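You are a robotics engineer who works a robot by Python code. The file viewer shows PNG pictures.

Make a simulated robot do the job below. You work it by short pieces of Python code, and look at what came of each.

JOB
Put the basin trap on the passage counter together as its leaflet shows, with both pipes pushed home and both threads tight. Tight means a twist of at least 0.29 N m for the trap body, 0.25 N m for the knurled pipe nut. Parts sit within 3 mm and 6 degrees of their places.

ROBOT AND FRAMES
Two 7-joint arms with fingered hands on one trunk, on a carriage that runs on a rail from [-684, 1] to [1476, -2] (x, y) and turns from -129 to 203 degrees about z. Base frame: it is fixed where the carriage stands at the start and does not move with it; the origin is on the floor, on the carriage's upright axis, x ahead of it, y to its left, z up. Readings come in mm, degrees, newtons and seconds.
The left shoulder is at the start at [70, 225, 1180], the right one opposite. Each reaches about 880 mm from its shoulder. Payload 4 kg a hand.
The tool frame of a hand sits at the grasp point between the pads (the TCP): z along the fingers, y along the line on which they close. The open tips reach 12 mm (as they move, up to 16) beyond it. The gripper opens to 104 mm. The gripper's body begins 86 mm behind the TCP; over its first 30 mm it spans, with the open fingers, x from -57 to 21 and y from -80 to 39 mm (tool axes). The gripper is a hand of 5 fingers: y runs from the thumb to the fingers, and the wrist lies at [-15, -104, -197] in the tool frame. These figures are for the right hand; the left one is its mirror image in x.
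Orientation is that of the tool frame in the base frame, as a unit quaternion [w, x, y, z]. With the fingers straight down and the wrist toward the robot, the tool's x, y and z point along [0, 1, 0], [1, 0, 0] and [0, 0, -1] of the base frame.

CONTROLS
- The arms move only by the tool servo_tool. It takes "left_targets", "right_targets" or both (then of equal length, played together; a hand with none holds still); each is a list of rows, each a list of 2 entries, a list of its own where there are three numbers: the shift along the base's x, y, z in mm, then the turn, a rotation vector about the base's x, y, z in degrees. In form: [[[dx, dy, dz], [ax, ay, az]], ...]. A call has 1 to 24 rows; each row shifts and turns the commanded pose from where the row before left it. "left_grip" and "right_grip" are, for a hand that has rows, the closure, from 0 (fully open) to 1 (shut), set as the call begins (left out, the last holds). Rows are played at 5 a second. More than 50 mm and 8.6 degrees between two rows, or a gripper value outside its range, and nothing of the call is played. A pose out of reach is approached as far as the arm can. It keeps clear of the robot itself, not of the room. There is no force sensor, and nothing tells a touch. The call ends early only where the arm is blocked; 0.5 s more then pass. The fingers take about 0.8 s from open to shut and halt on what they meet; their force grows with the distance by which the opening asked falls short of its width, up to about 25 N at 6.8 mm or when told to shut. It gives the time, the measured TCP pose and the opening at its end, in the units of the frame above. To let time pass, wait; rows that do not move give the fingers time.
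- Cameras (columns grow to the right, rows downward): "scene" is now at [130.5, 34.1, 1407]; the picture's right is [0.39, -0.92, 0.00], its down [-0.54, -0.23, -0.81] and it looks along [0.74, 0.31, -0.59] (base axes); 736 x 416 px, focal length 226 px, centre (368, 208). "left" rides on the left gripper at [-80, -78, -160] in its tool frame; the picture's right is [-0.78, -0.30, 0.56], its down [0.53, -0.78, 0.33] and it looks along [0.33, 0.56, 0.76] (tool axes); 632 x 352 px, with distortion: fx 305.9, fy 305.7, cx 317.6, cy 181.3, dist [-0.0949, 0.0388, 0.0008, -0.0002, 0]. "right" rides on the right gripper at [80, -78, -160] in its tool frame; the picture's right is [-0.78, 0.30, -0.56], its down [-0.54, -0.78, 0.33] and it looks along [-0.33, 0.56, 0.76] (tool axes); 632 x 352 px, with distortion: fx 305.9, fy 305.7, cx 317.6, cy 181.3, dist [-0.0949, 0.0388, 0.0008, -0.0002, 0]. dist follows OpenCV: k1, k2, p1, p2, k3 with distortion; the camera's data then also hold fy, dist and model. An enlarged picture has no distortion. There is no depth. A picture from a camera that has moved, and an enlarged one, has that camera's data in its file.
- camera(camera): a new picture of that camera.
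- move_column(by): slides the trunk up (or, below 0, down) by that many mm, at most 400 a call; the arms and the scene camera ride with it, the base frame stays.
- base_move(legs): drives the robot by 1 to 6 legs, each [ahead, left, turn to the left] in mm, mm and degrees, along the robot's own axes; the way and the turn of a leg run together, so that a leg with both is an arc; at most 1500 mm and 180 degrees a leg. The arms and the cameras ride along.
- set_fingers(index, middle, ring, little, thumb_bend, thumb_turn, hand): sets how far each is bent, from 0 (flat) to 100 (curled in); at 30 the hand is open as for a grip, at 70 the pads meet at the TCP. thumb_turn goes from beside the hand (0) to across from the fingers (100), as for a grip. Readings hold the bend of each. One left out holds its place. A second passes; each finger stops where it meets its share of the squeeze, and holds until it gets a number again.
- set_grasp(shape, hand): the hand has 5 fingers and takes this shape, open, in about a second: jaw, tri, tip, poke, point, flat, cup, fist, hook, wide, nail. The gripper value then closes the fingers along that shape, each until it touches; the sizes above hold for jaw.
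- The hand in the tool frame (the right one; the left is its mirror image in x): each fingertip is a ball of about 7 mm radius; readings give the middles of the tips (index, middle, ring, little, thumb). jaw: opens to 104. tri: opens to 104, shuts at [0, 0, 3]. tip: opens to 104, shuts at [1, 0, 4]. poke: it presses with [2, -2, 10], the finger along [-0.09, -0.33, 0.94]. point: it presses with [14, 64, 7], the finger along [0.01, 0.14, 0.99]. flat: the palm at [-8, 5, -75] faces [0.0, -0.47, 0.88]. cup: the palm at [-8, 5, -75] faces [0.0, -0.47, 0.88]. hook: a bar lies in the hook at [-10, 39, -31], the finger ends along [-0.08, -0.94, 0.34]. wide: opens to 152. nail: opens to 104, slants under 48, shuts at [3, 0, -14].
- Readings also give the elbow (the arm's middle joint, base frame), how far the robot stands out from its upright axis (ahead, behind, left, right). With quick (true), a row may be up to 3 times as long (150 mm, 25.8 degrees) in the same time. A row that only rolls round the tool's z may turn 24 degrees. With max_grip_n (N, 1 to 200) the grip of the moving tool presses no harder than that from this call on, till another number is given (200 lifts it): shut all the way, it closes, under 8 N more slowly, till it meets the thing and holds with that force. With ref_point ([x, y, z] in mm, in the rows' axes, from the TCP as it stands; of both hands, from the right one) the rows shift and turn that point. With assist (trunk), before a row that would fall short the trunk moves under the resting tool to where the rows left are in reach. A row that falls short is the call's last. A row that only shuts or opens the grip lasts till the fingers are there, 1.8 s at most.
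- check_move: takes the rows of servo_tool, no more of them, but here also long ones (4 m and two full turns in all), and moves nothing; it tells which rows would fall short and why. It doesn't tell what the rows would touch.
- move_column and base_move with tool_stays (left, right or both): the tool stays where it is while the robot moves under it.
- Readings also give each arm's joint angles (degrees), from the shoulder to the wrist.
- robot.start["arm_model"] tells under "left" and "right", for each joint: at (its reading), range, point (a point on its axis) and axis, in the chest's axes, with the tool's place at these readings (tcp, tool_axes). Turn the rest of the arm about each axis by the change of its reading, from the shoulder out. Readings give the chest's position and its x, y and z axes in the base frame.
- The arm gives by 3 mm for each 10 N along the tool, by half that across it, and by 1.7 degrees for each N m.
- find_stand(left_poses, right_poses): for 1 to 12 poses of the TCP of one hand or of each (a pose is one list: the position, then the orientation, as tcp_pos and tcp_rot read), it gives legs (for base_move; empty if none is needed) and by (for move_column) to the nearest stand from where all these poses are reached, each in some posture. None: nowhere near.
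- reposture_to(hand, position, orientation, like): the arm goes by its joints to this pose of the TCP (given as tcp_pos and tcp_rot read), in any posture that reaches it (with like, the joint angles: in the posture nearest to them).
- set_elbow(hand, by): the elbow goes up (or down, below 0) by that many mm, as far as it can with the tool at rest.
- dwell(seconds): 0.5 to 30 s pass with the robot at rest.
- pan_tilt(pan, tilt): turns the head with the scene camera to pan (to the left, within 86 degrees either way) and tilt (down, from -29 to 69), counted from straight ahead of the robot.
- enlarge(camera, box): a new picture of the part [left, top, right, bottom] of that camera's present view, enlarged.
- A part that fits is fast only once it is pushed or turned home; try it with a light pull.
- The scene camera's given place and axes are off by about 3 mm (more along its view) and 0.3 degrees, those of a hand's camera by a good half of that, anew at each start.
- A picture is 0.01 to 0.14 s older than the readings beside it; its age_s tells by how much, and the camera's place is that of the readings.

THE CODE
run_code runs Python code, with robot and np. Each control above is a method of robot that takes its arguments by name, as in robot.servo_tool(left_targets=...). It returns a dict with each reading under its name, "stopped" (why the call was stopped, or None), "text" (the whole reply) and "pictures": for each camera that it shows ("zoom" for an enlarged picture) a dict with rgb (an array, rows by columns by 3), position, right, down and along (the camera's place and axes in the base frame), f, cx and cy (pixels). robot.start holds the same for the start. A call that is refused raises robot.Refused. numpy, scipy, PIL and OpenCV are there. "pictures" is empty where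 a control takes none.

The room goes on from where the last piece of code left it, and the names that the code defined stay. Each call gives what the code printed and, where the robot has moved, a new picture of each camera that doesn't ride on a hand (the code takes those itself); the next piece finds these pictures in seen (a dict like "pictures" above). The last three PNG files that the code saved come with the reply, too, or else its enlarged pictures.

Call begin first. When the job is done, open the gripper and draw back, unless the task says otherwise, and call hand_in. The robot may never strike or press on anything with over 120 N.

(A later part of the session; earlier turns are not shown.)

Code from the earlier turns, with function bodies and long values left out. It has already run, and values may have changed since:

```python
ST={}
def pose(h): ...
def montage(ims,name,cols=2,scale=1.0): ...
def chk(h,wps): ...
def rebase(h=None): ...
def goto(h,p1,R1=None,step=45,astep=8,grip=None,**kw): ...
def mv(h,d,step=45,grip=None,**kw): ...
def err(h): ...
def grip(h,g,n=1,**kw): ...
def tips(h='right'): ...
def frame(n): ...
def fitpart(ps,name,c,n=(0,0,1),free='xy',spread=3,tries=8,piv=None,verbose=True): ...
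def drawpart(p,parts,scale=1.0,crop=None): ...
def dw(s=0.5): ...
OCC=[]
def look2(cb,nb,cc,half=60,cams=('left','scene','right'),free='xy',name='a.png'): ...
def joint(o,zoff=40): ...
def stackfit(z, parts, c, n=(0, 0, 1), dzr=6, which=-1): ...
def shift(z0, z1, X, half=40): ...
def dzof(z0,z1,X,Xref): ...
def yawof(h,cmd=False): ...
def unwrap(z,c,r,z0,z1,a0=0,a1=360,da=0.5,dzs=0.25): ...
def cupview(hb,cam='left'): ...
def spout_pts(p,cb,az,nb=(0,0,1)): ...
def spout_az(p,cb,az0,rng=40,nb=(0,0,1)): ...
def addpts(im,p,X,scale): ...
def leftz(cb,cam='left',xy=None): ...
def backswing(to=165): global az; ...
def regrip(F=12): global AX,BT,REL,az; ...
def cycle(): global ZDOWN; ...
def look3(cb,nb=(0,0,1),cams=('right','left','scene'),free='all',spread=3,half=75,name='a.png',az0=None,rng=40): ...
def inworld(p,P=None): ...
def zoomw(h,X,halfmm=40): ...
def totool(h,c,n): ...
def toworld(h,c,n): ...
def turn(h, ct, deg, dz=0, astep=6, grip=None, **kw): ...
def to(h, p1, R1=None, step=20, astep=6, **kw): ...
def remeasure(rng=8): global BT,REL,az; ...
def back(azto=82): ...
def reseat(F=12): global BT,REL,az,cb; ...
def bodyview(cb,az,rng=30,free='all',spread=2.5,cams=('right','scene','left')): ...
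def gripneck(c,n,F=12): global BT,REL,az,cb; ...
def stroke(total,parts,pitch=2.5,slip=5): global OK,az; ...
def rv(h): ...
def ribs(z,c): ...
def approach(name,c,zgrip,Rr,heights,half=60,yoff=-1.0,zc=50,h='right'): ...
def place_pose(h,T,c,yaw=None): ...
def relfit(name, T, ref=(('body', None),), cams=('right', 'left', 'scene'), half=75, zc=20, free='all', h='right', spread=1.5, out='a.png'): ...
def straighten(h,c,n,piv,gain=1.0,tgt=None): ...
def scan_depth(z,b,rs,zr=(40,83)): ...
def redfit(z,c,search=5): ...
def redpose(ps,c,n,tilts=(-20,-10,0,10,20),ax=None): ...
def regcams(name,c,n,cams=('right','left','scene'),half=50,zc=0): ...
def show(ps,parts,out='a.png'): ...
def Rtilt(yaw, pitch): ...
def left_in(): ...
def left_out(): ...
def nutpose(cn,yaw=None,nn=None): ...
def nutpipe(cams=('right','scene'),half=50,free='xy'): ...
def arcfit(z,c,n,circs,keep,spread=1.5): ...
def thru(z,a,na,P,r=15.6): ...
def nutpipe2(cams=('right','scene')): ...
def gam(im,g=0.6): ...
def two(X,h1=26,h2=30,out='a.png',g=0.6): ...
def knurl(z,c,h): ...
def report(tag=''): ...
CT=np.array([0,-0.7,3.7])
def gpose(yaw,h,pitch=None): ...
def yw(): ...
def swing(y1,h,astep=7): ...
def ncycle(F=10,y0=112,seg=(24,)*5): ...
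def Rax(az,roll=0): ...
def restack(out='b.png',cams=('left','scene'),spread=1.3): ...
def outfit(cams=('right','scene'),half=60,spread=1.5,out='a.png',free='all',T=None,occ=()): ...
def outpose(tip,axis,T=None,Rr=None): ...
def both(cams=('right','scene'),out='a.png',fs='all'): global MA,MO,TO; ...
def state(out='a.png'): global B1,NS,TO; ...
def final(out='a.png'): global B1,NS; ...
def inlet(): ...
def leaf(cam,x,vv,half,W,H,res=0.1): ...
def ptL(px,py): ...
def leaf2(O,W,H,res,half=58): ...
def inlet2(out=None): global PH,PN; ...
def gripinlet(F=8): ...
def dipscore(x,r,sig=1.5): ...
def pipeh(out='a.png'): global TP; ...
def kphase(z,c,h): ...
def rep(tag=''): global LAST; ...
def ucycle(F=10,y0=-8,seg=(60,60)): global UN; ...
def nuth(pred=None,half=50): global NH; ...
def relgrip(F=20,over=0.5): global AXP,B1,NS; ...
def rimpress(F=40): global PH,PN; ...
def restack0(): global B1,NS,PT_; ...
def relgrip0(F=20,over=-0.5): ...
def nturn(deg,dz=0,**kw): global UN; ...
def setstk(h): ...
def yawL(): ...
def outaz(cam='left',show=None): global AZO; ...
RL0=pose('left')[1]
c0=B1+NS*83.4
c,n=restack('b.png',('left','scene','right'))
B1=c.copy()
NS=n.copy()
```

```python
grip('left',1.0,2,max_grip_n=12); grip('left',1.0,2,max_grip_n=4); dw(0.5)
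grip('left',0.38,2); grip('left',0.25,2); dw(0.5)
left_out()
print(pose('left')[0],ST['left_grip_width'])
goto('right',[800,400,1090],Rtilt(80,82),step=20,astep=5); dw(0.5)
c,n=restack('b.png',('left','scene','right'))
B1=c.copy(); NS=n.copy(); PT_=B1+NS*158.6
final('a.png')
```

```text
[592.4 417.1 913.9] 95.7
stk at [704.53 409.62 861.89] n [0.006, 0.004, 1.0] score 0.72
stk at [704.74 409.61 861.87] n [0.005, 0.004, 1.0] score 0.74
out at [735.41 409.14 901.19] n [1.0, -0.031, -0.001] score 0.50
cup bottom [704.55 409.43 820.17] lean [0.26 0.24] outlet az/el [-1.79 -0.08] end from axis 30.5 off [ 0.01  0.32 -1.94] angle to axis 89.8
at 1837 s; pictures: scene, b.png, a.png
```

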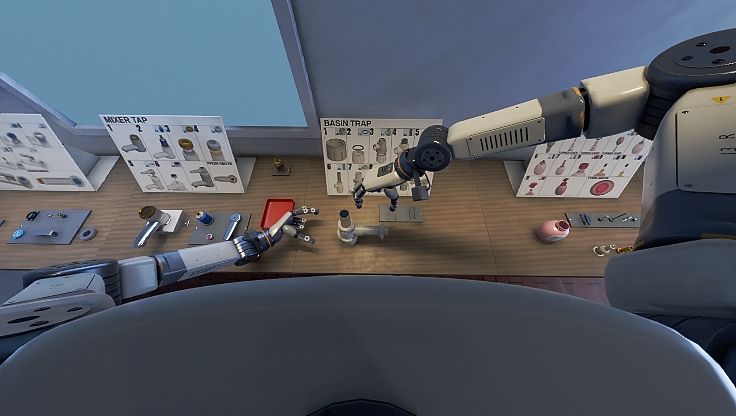

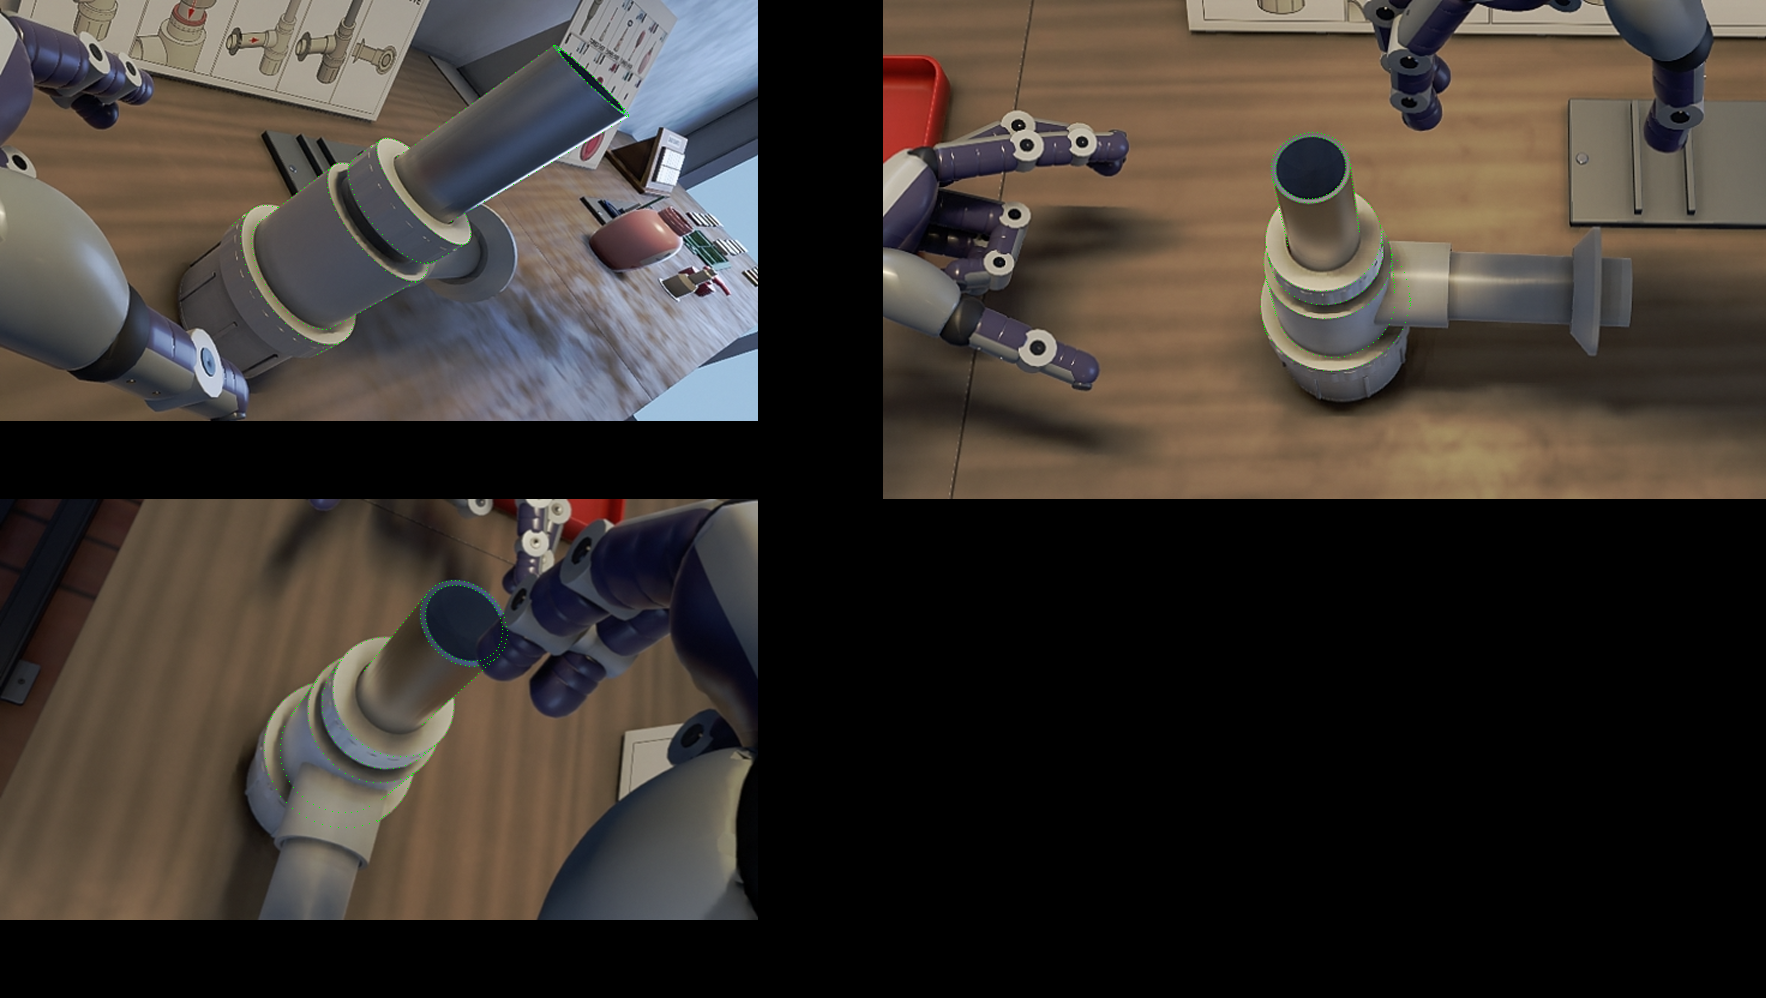

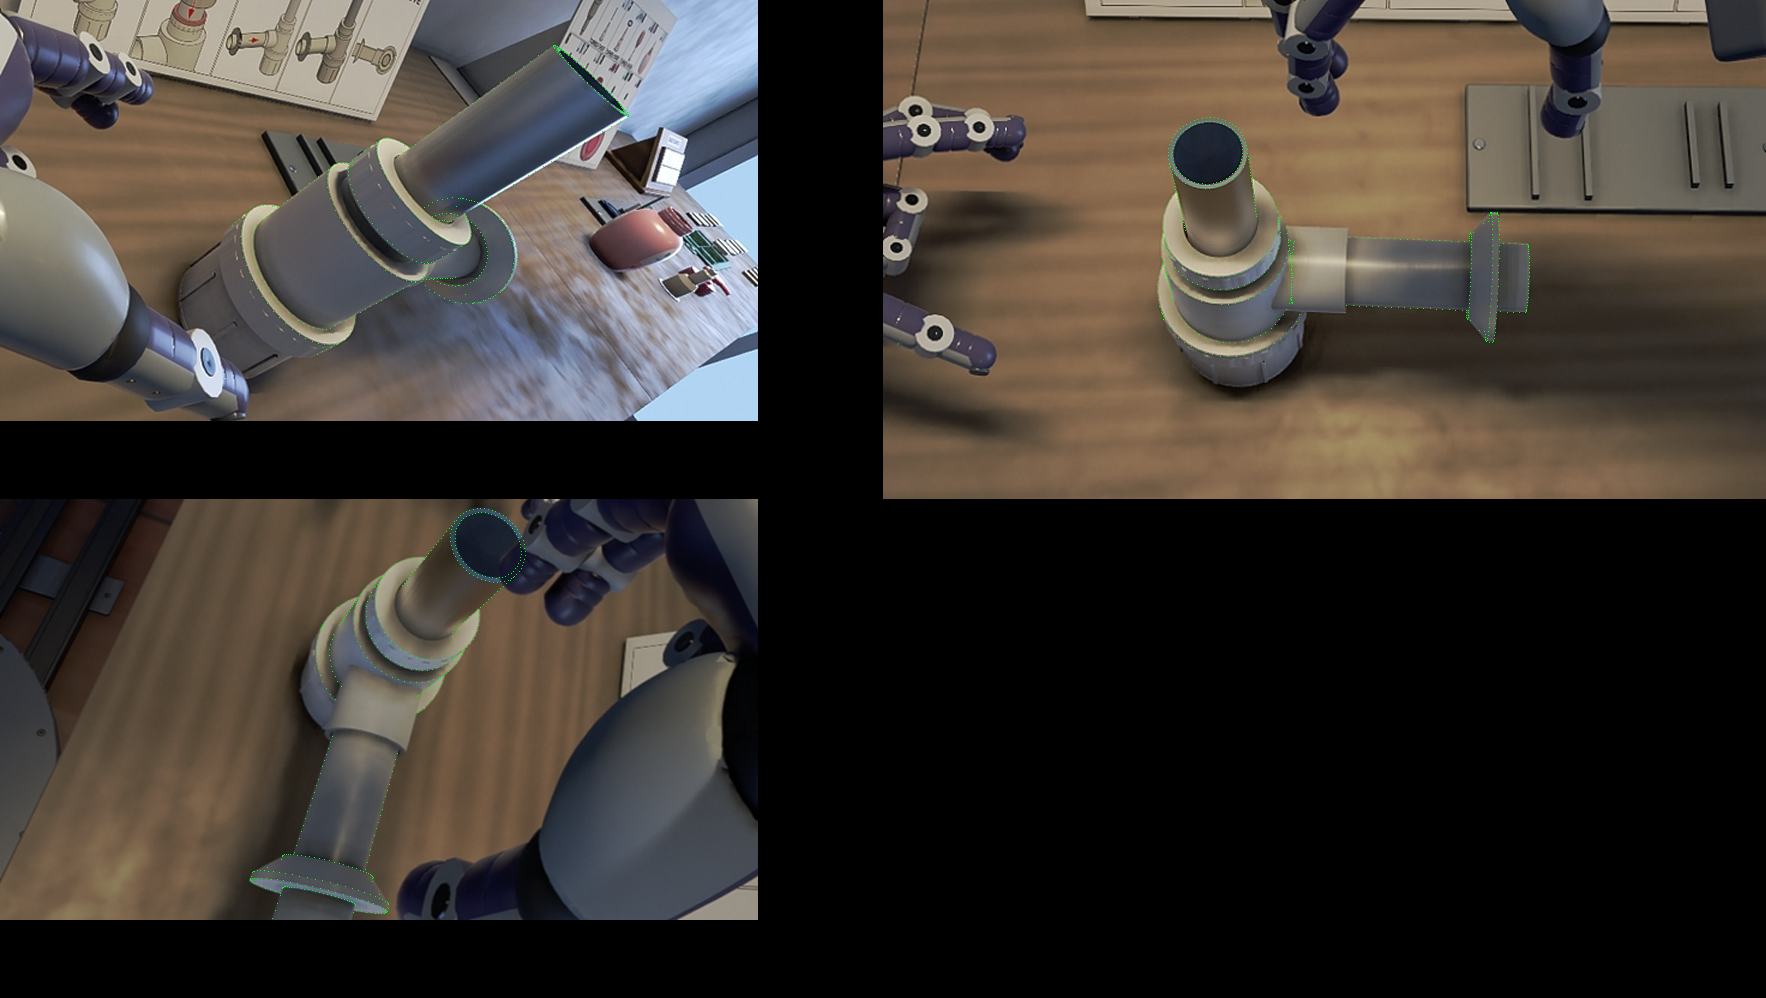

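```python
goto('right',[860,400,1075],Rtilt(70,82),step=20,astep=5); dw(1.0)
print(ST['right_elbow'])
MA=np.array([np.cos(np.radians(-1.8)),np.sin(np.radians(-1.8)),0])
ims=[]
for cam in ('right','scene'):
    z=zoomw(cam,B1+NS*41.3+MA*70,75 if cam=='right' else 50)
    OCC.clear()
    cb,nb=fitpart([z],'stk',B1,NS,free='xy',spread=1.0,tries=3)
    co,no=fitpart([z],'out',cb+NS*41.3+MA*29.6,MA,free='xy',spread=1.0,tries=4)
    cs,ns=fitpart([z],'spout',cb+NS*41.3+MA*55,MA,free='xy',spread=1.0,tries=4)
    print(cam,'outlet inner end from axis %.1f'%((co-cb-NS*41.3)@MA),'spout mouth %.1f'%((cs-cb-NS*41.3)@MA),'inserted %.1f'%((cs-co)@MA))
    ims.append(drawpart(z,[('stk',cb,nb),('out',co,no),('spout',cs,ns)],1.25))
z=zoomw('left',B1+NS*110,62)
cb,nb=fitpart([z],'barrel',B1,NS,free='xyz',spread=1.0,tries=3)
r=stackfit(z,[('barrel',0),('ptop',139.1)],cb,NS,dzr=3)
print(r)
montage(ims+[z],'a.png',2)
```

```text
[1229.6, 319.6, 1433.6]
stk at [706.84 411.18 861.85] n [0.005, 0.004, 1.0] score 0.32
out at [736.63 410.96 898.94] n [1.0, -0.031, 0.0] score 0.69
spout at [761.99 409.38 902.43] n [1.0, -0.031, 0.0] score 0.51
right outlet inner end from axis 29.6 spout mouth 55.0 inserted 25.4
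stk at [704.99 409.42 861.87] n [0.005, 0.004, 1.0] score 0.70
out at [734.63 404.41 912.72] n [1.0, -0.031, 0.0] score 0.60
spout at [760.05 404.42 911.22] n [1.0, -0.031, 0.0] score 0.64
scene outlet inner end from axis 29.6 spout mouth 55.0 inserted 25.4
barrel at [704.22 409.32 862.4 ] n [0.005, 0.004, 1.0] score 0.67
(array([704.31, 409.33, 862.4 ]), np.float64(138.6958598934614), np.float64(0.743928867846756), array([[[182, 171, 158],
        [182, 172, 158],
        [182, 172, 157],
        ...,
        [ 67,  60,  54],
        [ 68,  63,  57],
        [ 67,  63,  57]],

       [[181, 172, 158],
        [182, 172, 158],
        [182, 172, 158],
        ...,
        [ 67,  61,  55],
        [ 68,  63,  57],
        [ 66,  62,  57]],

       [[182, 173, 159],
        [182, 172, 158],
        [181, 172, 157],
        ...,
        [ 64,  58,  53],
        [ 64,  59,  53],
        [ 65,  60,  55]],

       ...,

       [[ 88,  92, 132],
        [ 91,  96, 137],
        [ 93,  99, 141],
        ...,
        [174, 204, 232],
        [175, 207, 235],
        [173, 208, 235]],

       [[ 90,  97, 139],
        [ 96, 104, 147],
        [100, 108, 152],
        ...,
        [176, 208, 236],
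        [171, 206, 234],
        [172, 207, 235]],

       [[ 91, 100, 144],
        [100, 110, 155],
        [109, 120, 166],
        ...,
        [172, 207, 235],
        [173, 208, 235],
        [172, 206, 234]]], shape=(421, 758, 3), dtype=uint8))
at 1839 s; pictures: scene, a.png
```

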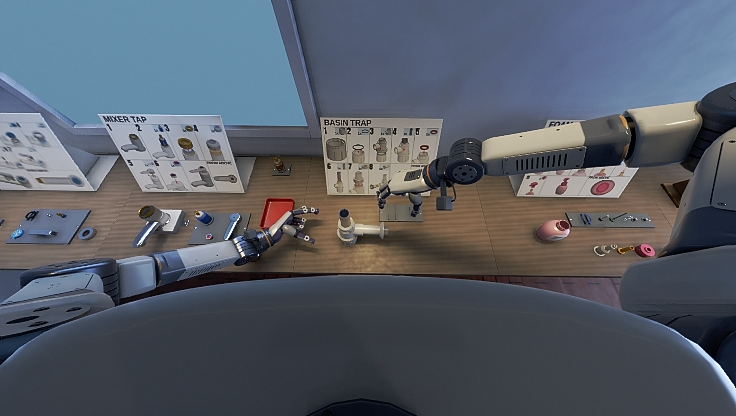

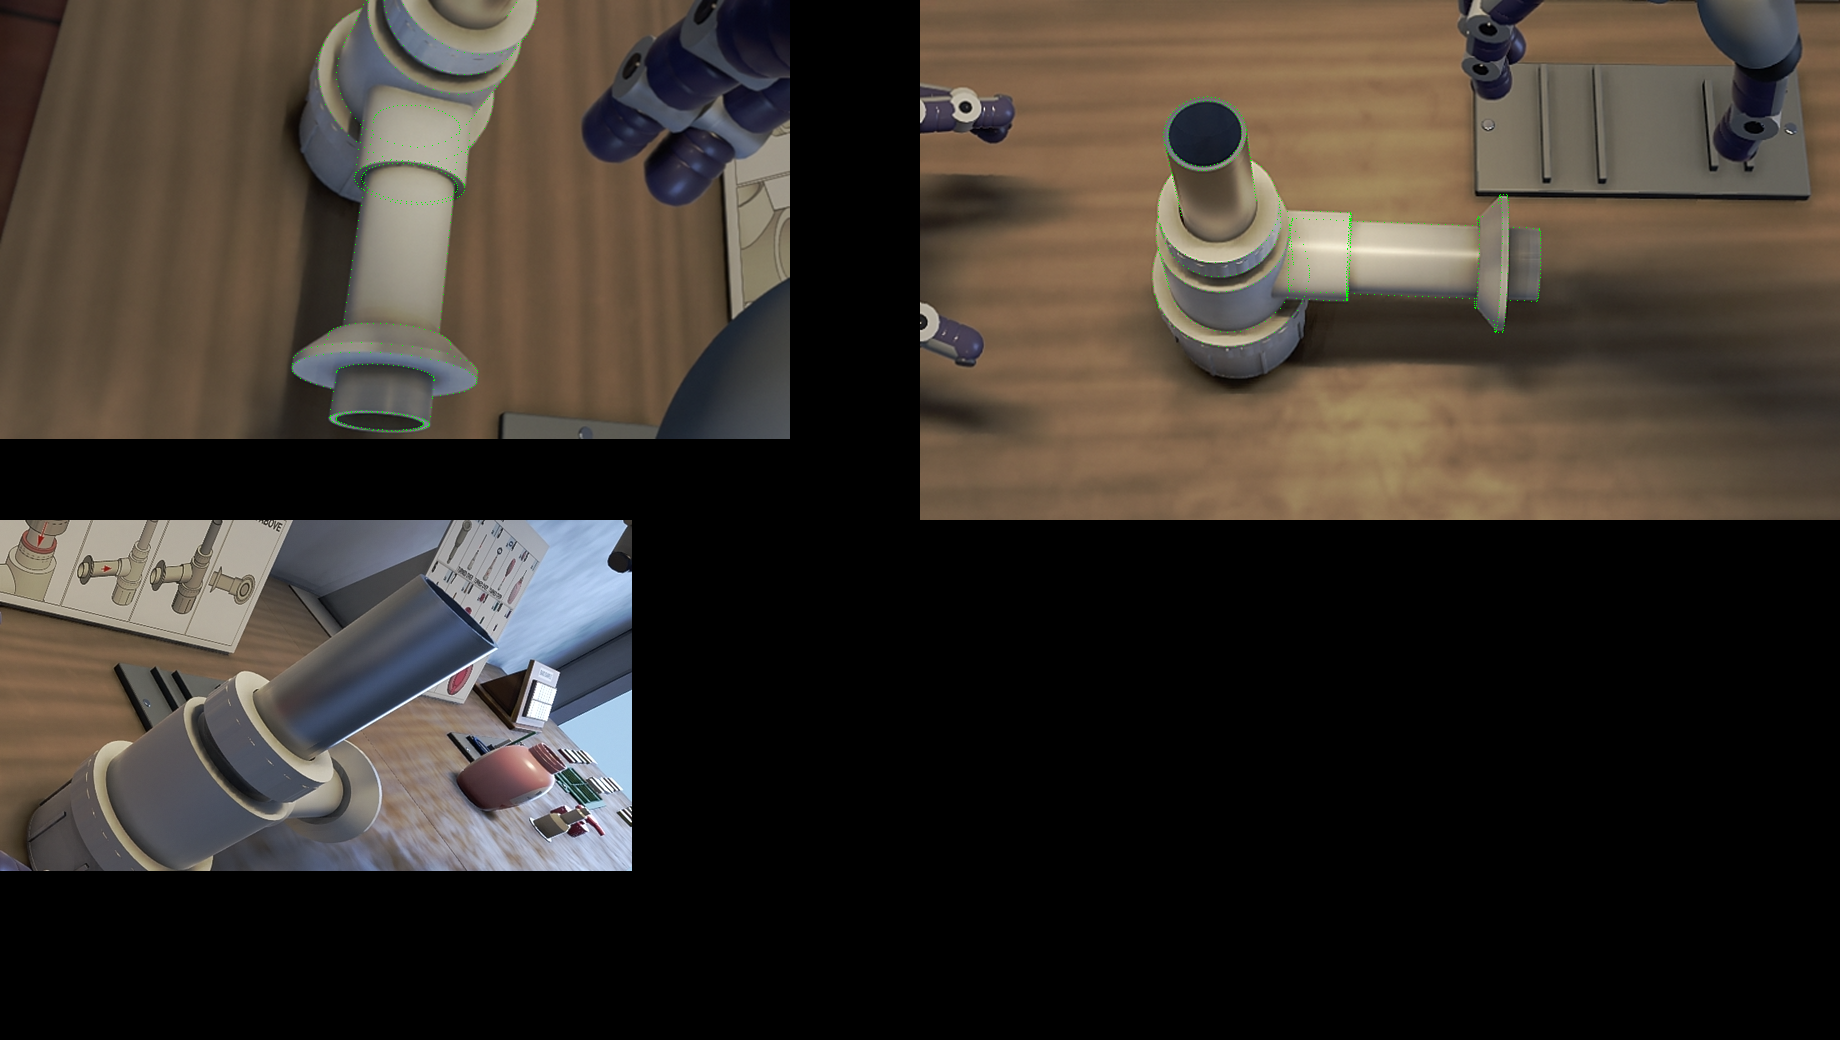

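```python
for cam in ('right','scene'):
    z=zoomw(cam,B1+NS*41.3+MA*90,65 if cam=='right' else 40)
    OCC.clear()
    c0=B1+NS*41.3
    cs,ns=fitpart([z],'out',c0+MA*29.6,MA,free='xyz',spread=1.0,tries=4)
    r=stackfit(z,[('out',0),('spout',25.4)],cs,MA,dzr=3)
    print(cam,'inserted %.1f score %.2f'%(r[1],r[2]))
print(chk('left',[(np.array([520,380,1000.]),pose('left')[1])]))
print(chk('right',[(np.array([930,370,1100.]),pose('right')[1])]))
```

```text
out at [737.64 409.89 902.98] n [1.0, -0.031, 0.0] score 0.70
right inserted 24.6 score 0.74
out at [734.75 404.88 911.43] n [1.0, -0.031, 0.0] score 0.61
scene inserted 25.7 score 0.65
every row is in reach
left fingertips at the last pose, as now bent (base frame): [[527.0, 434.0, 1006.0], [521.0, 434.0, 989.0], [460.0, 372.0, 994.0], [450.0, 371.0, 986.0], [523.0, 325.0, 998.0]]
None
every row is in reach
right fingertips at the last pose, as now bent (base frame): [[886.0, 375.0, 1097.0], [891.0, 392.0, 1094.0], [947.0, 397.0, 1151.0], [952.0, 408.0, 1156.0], [972.0, 353.0, 1097.0]]
None
at 1839 s; pictures: scene, 3372_zoom.png, 3374_zoom.png
```

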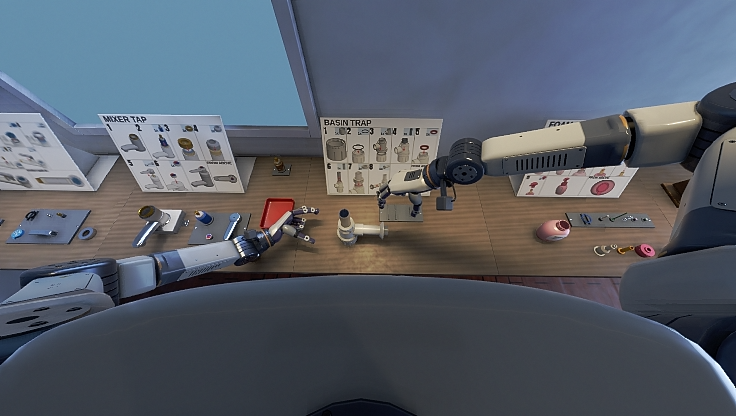

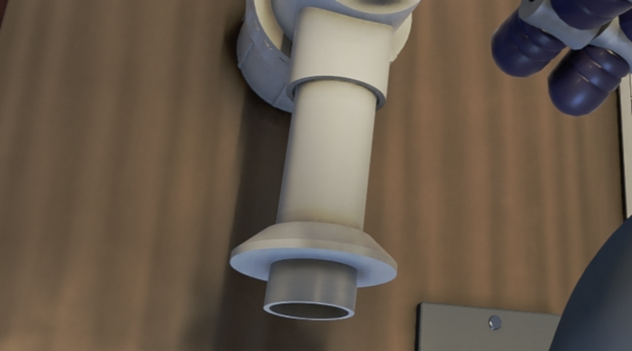

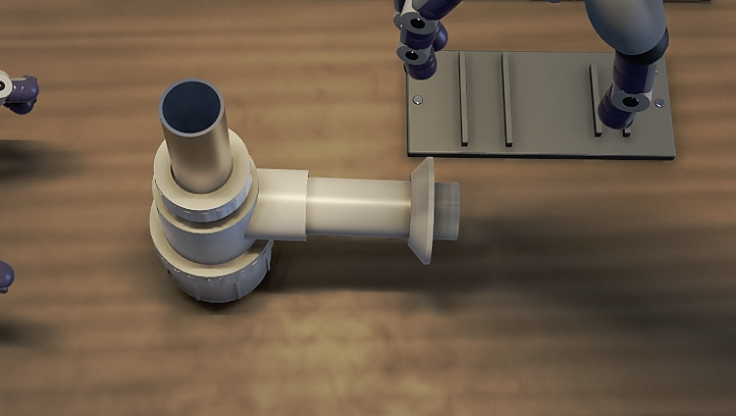

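```python
rebase('left'); rebase('right')
goto('left',[570,405,990],pose('left')[1],step=25,grip=0.0)
goto('left',[520,380,1020],pose('left')[1],step=25)
goto('right',[930,370,1100],pose('right')[1],step=25,grip=0.0)
dw(4.0)
print(pose('left')[0],pose('right')[0],ST['left_grip_width'],ST['right_grip_width'])
c,n=restack('b.png',('scene',))
z=robot.enlarge(camera='scene',box=[230,110,530,280])['pictures']['zoom']
montage([z,zoomw('scene',B1+[40,0,50],70)],'a.png',2,1.2)
```

```text
[ 519.5  380.7 1020.4] [ 930.4  370.4 1101.4] 98.1 96.6
stk at [704.32 410.69 859.33] n [0.007, 0.002, 1.0] score 0.71
at 1849 s; pictures: scene, b.png, a.png
```

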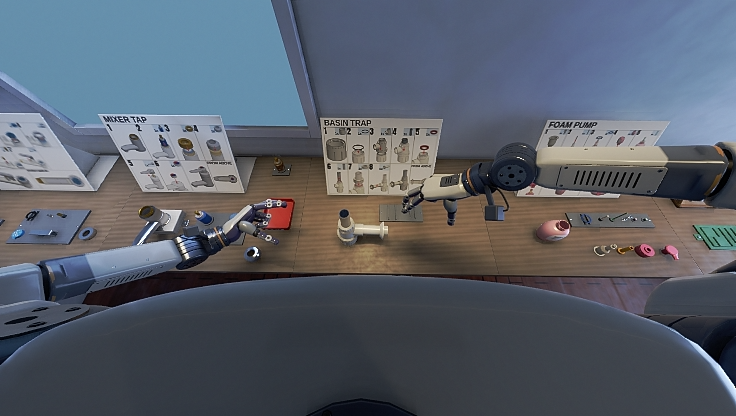

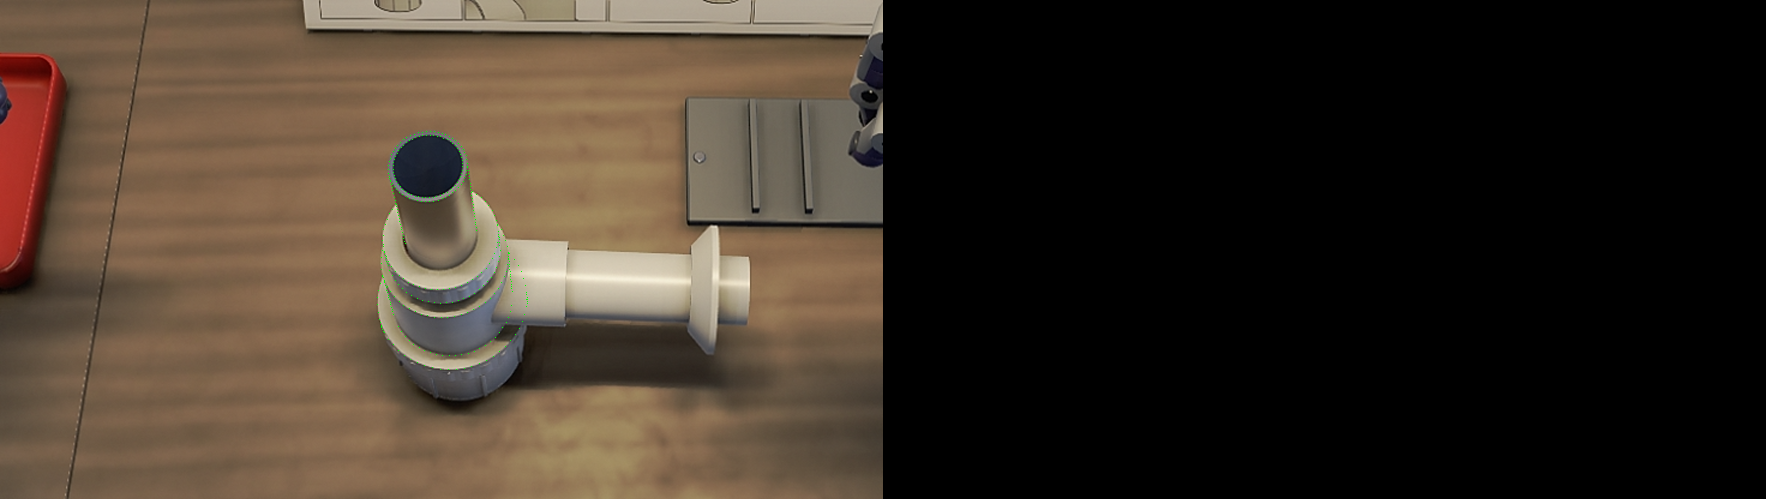

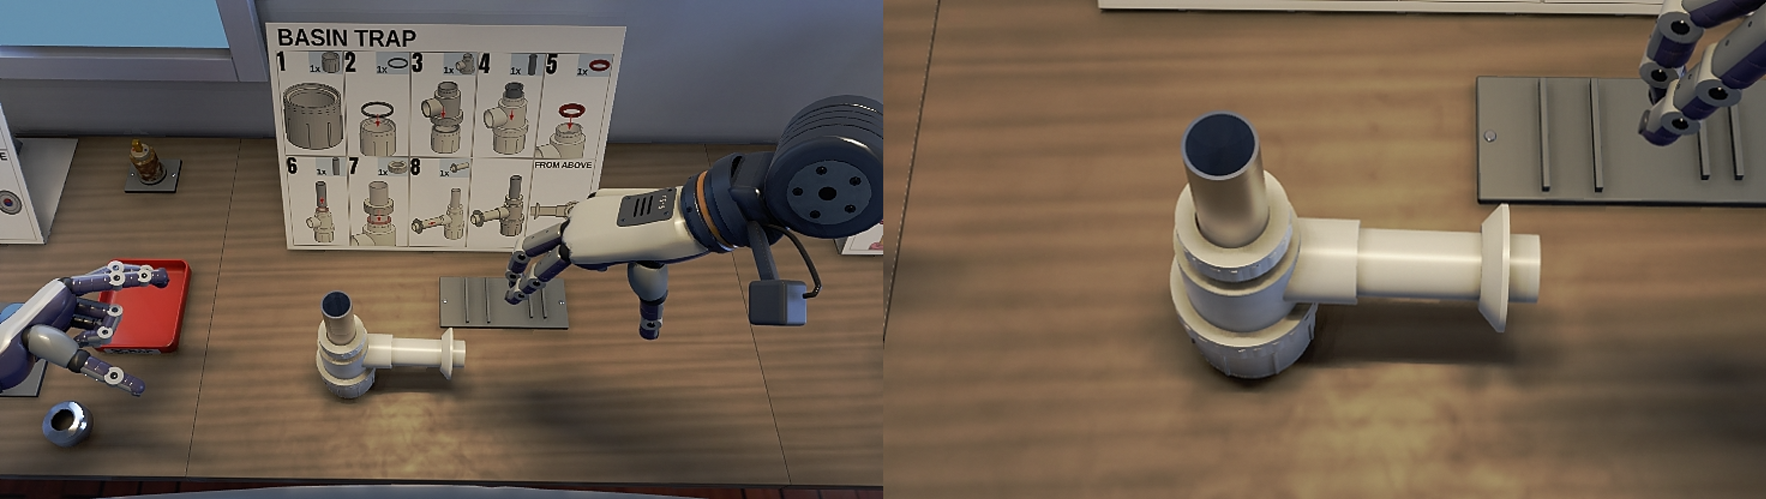

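Request:
hand_in()

```text
Handed in.
```

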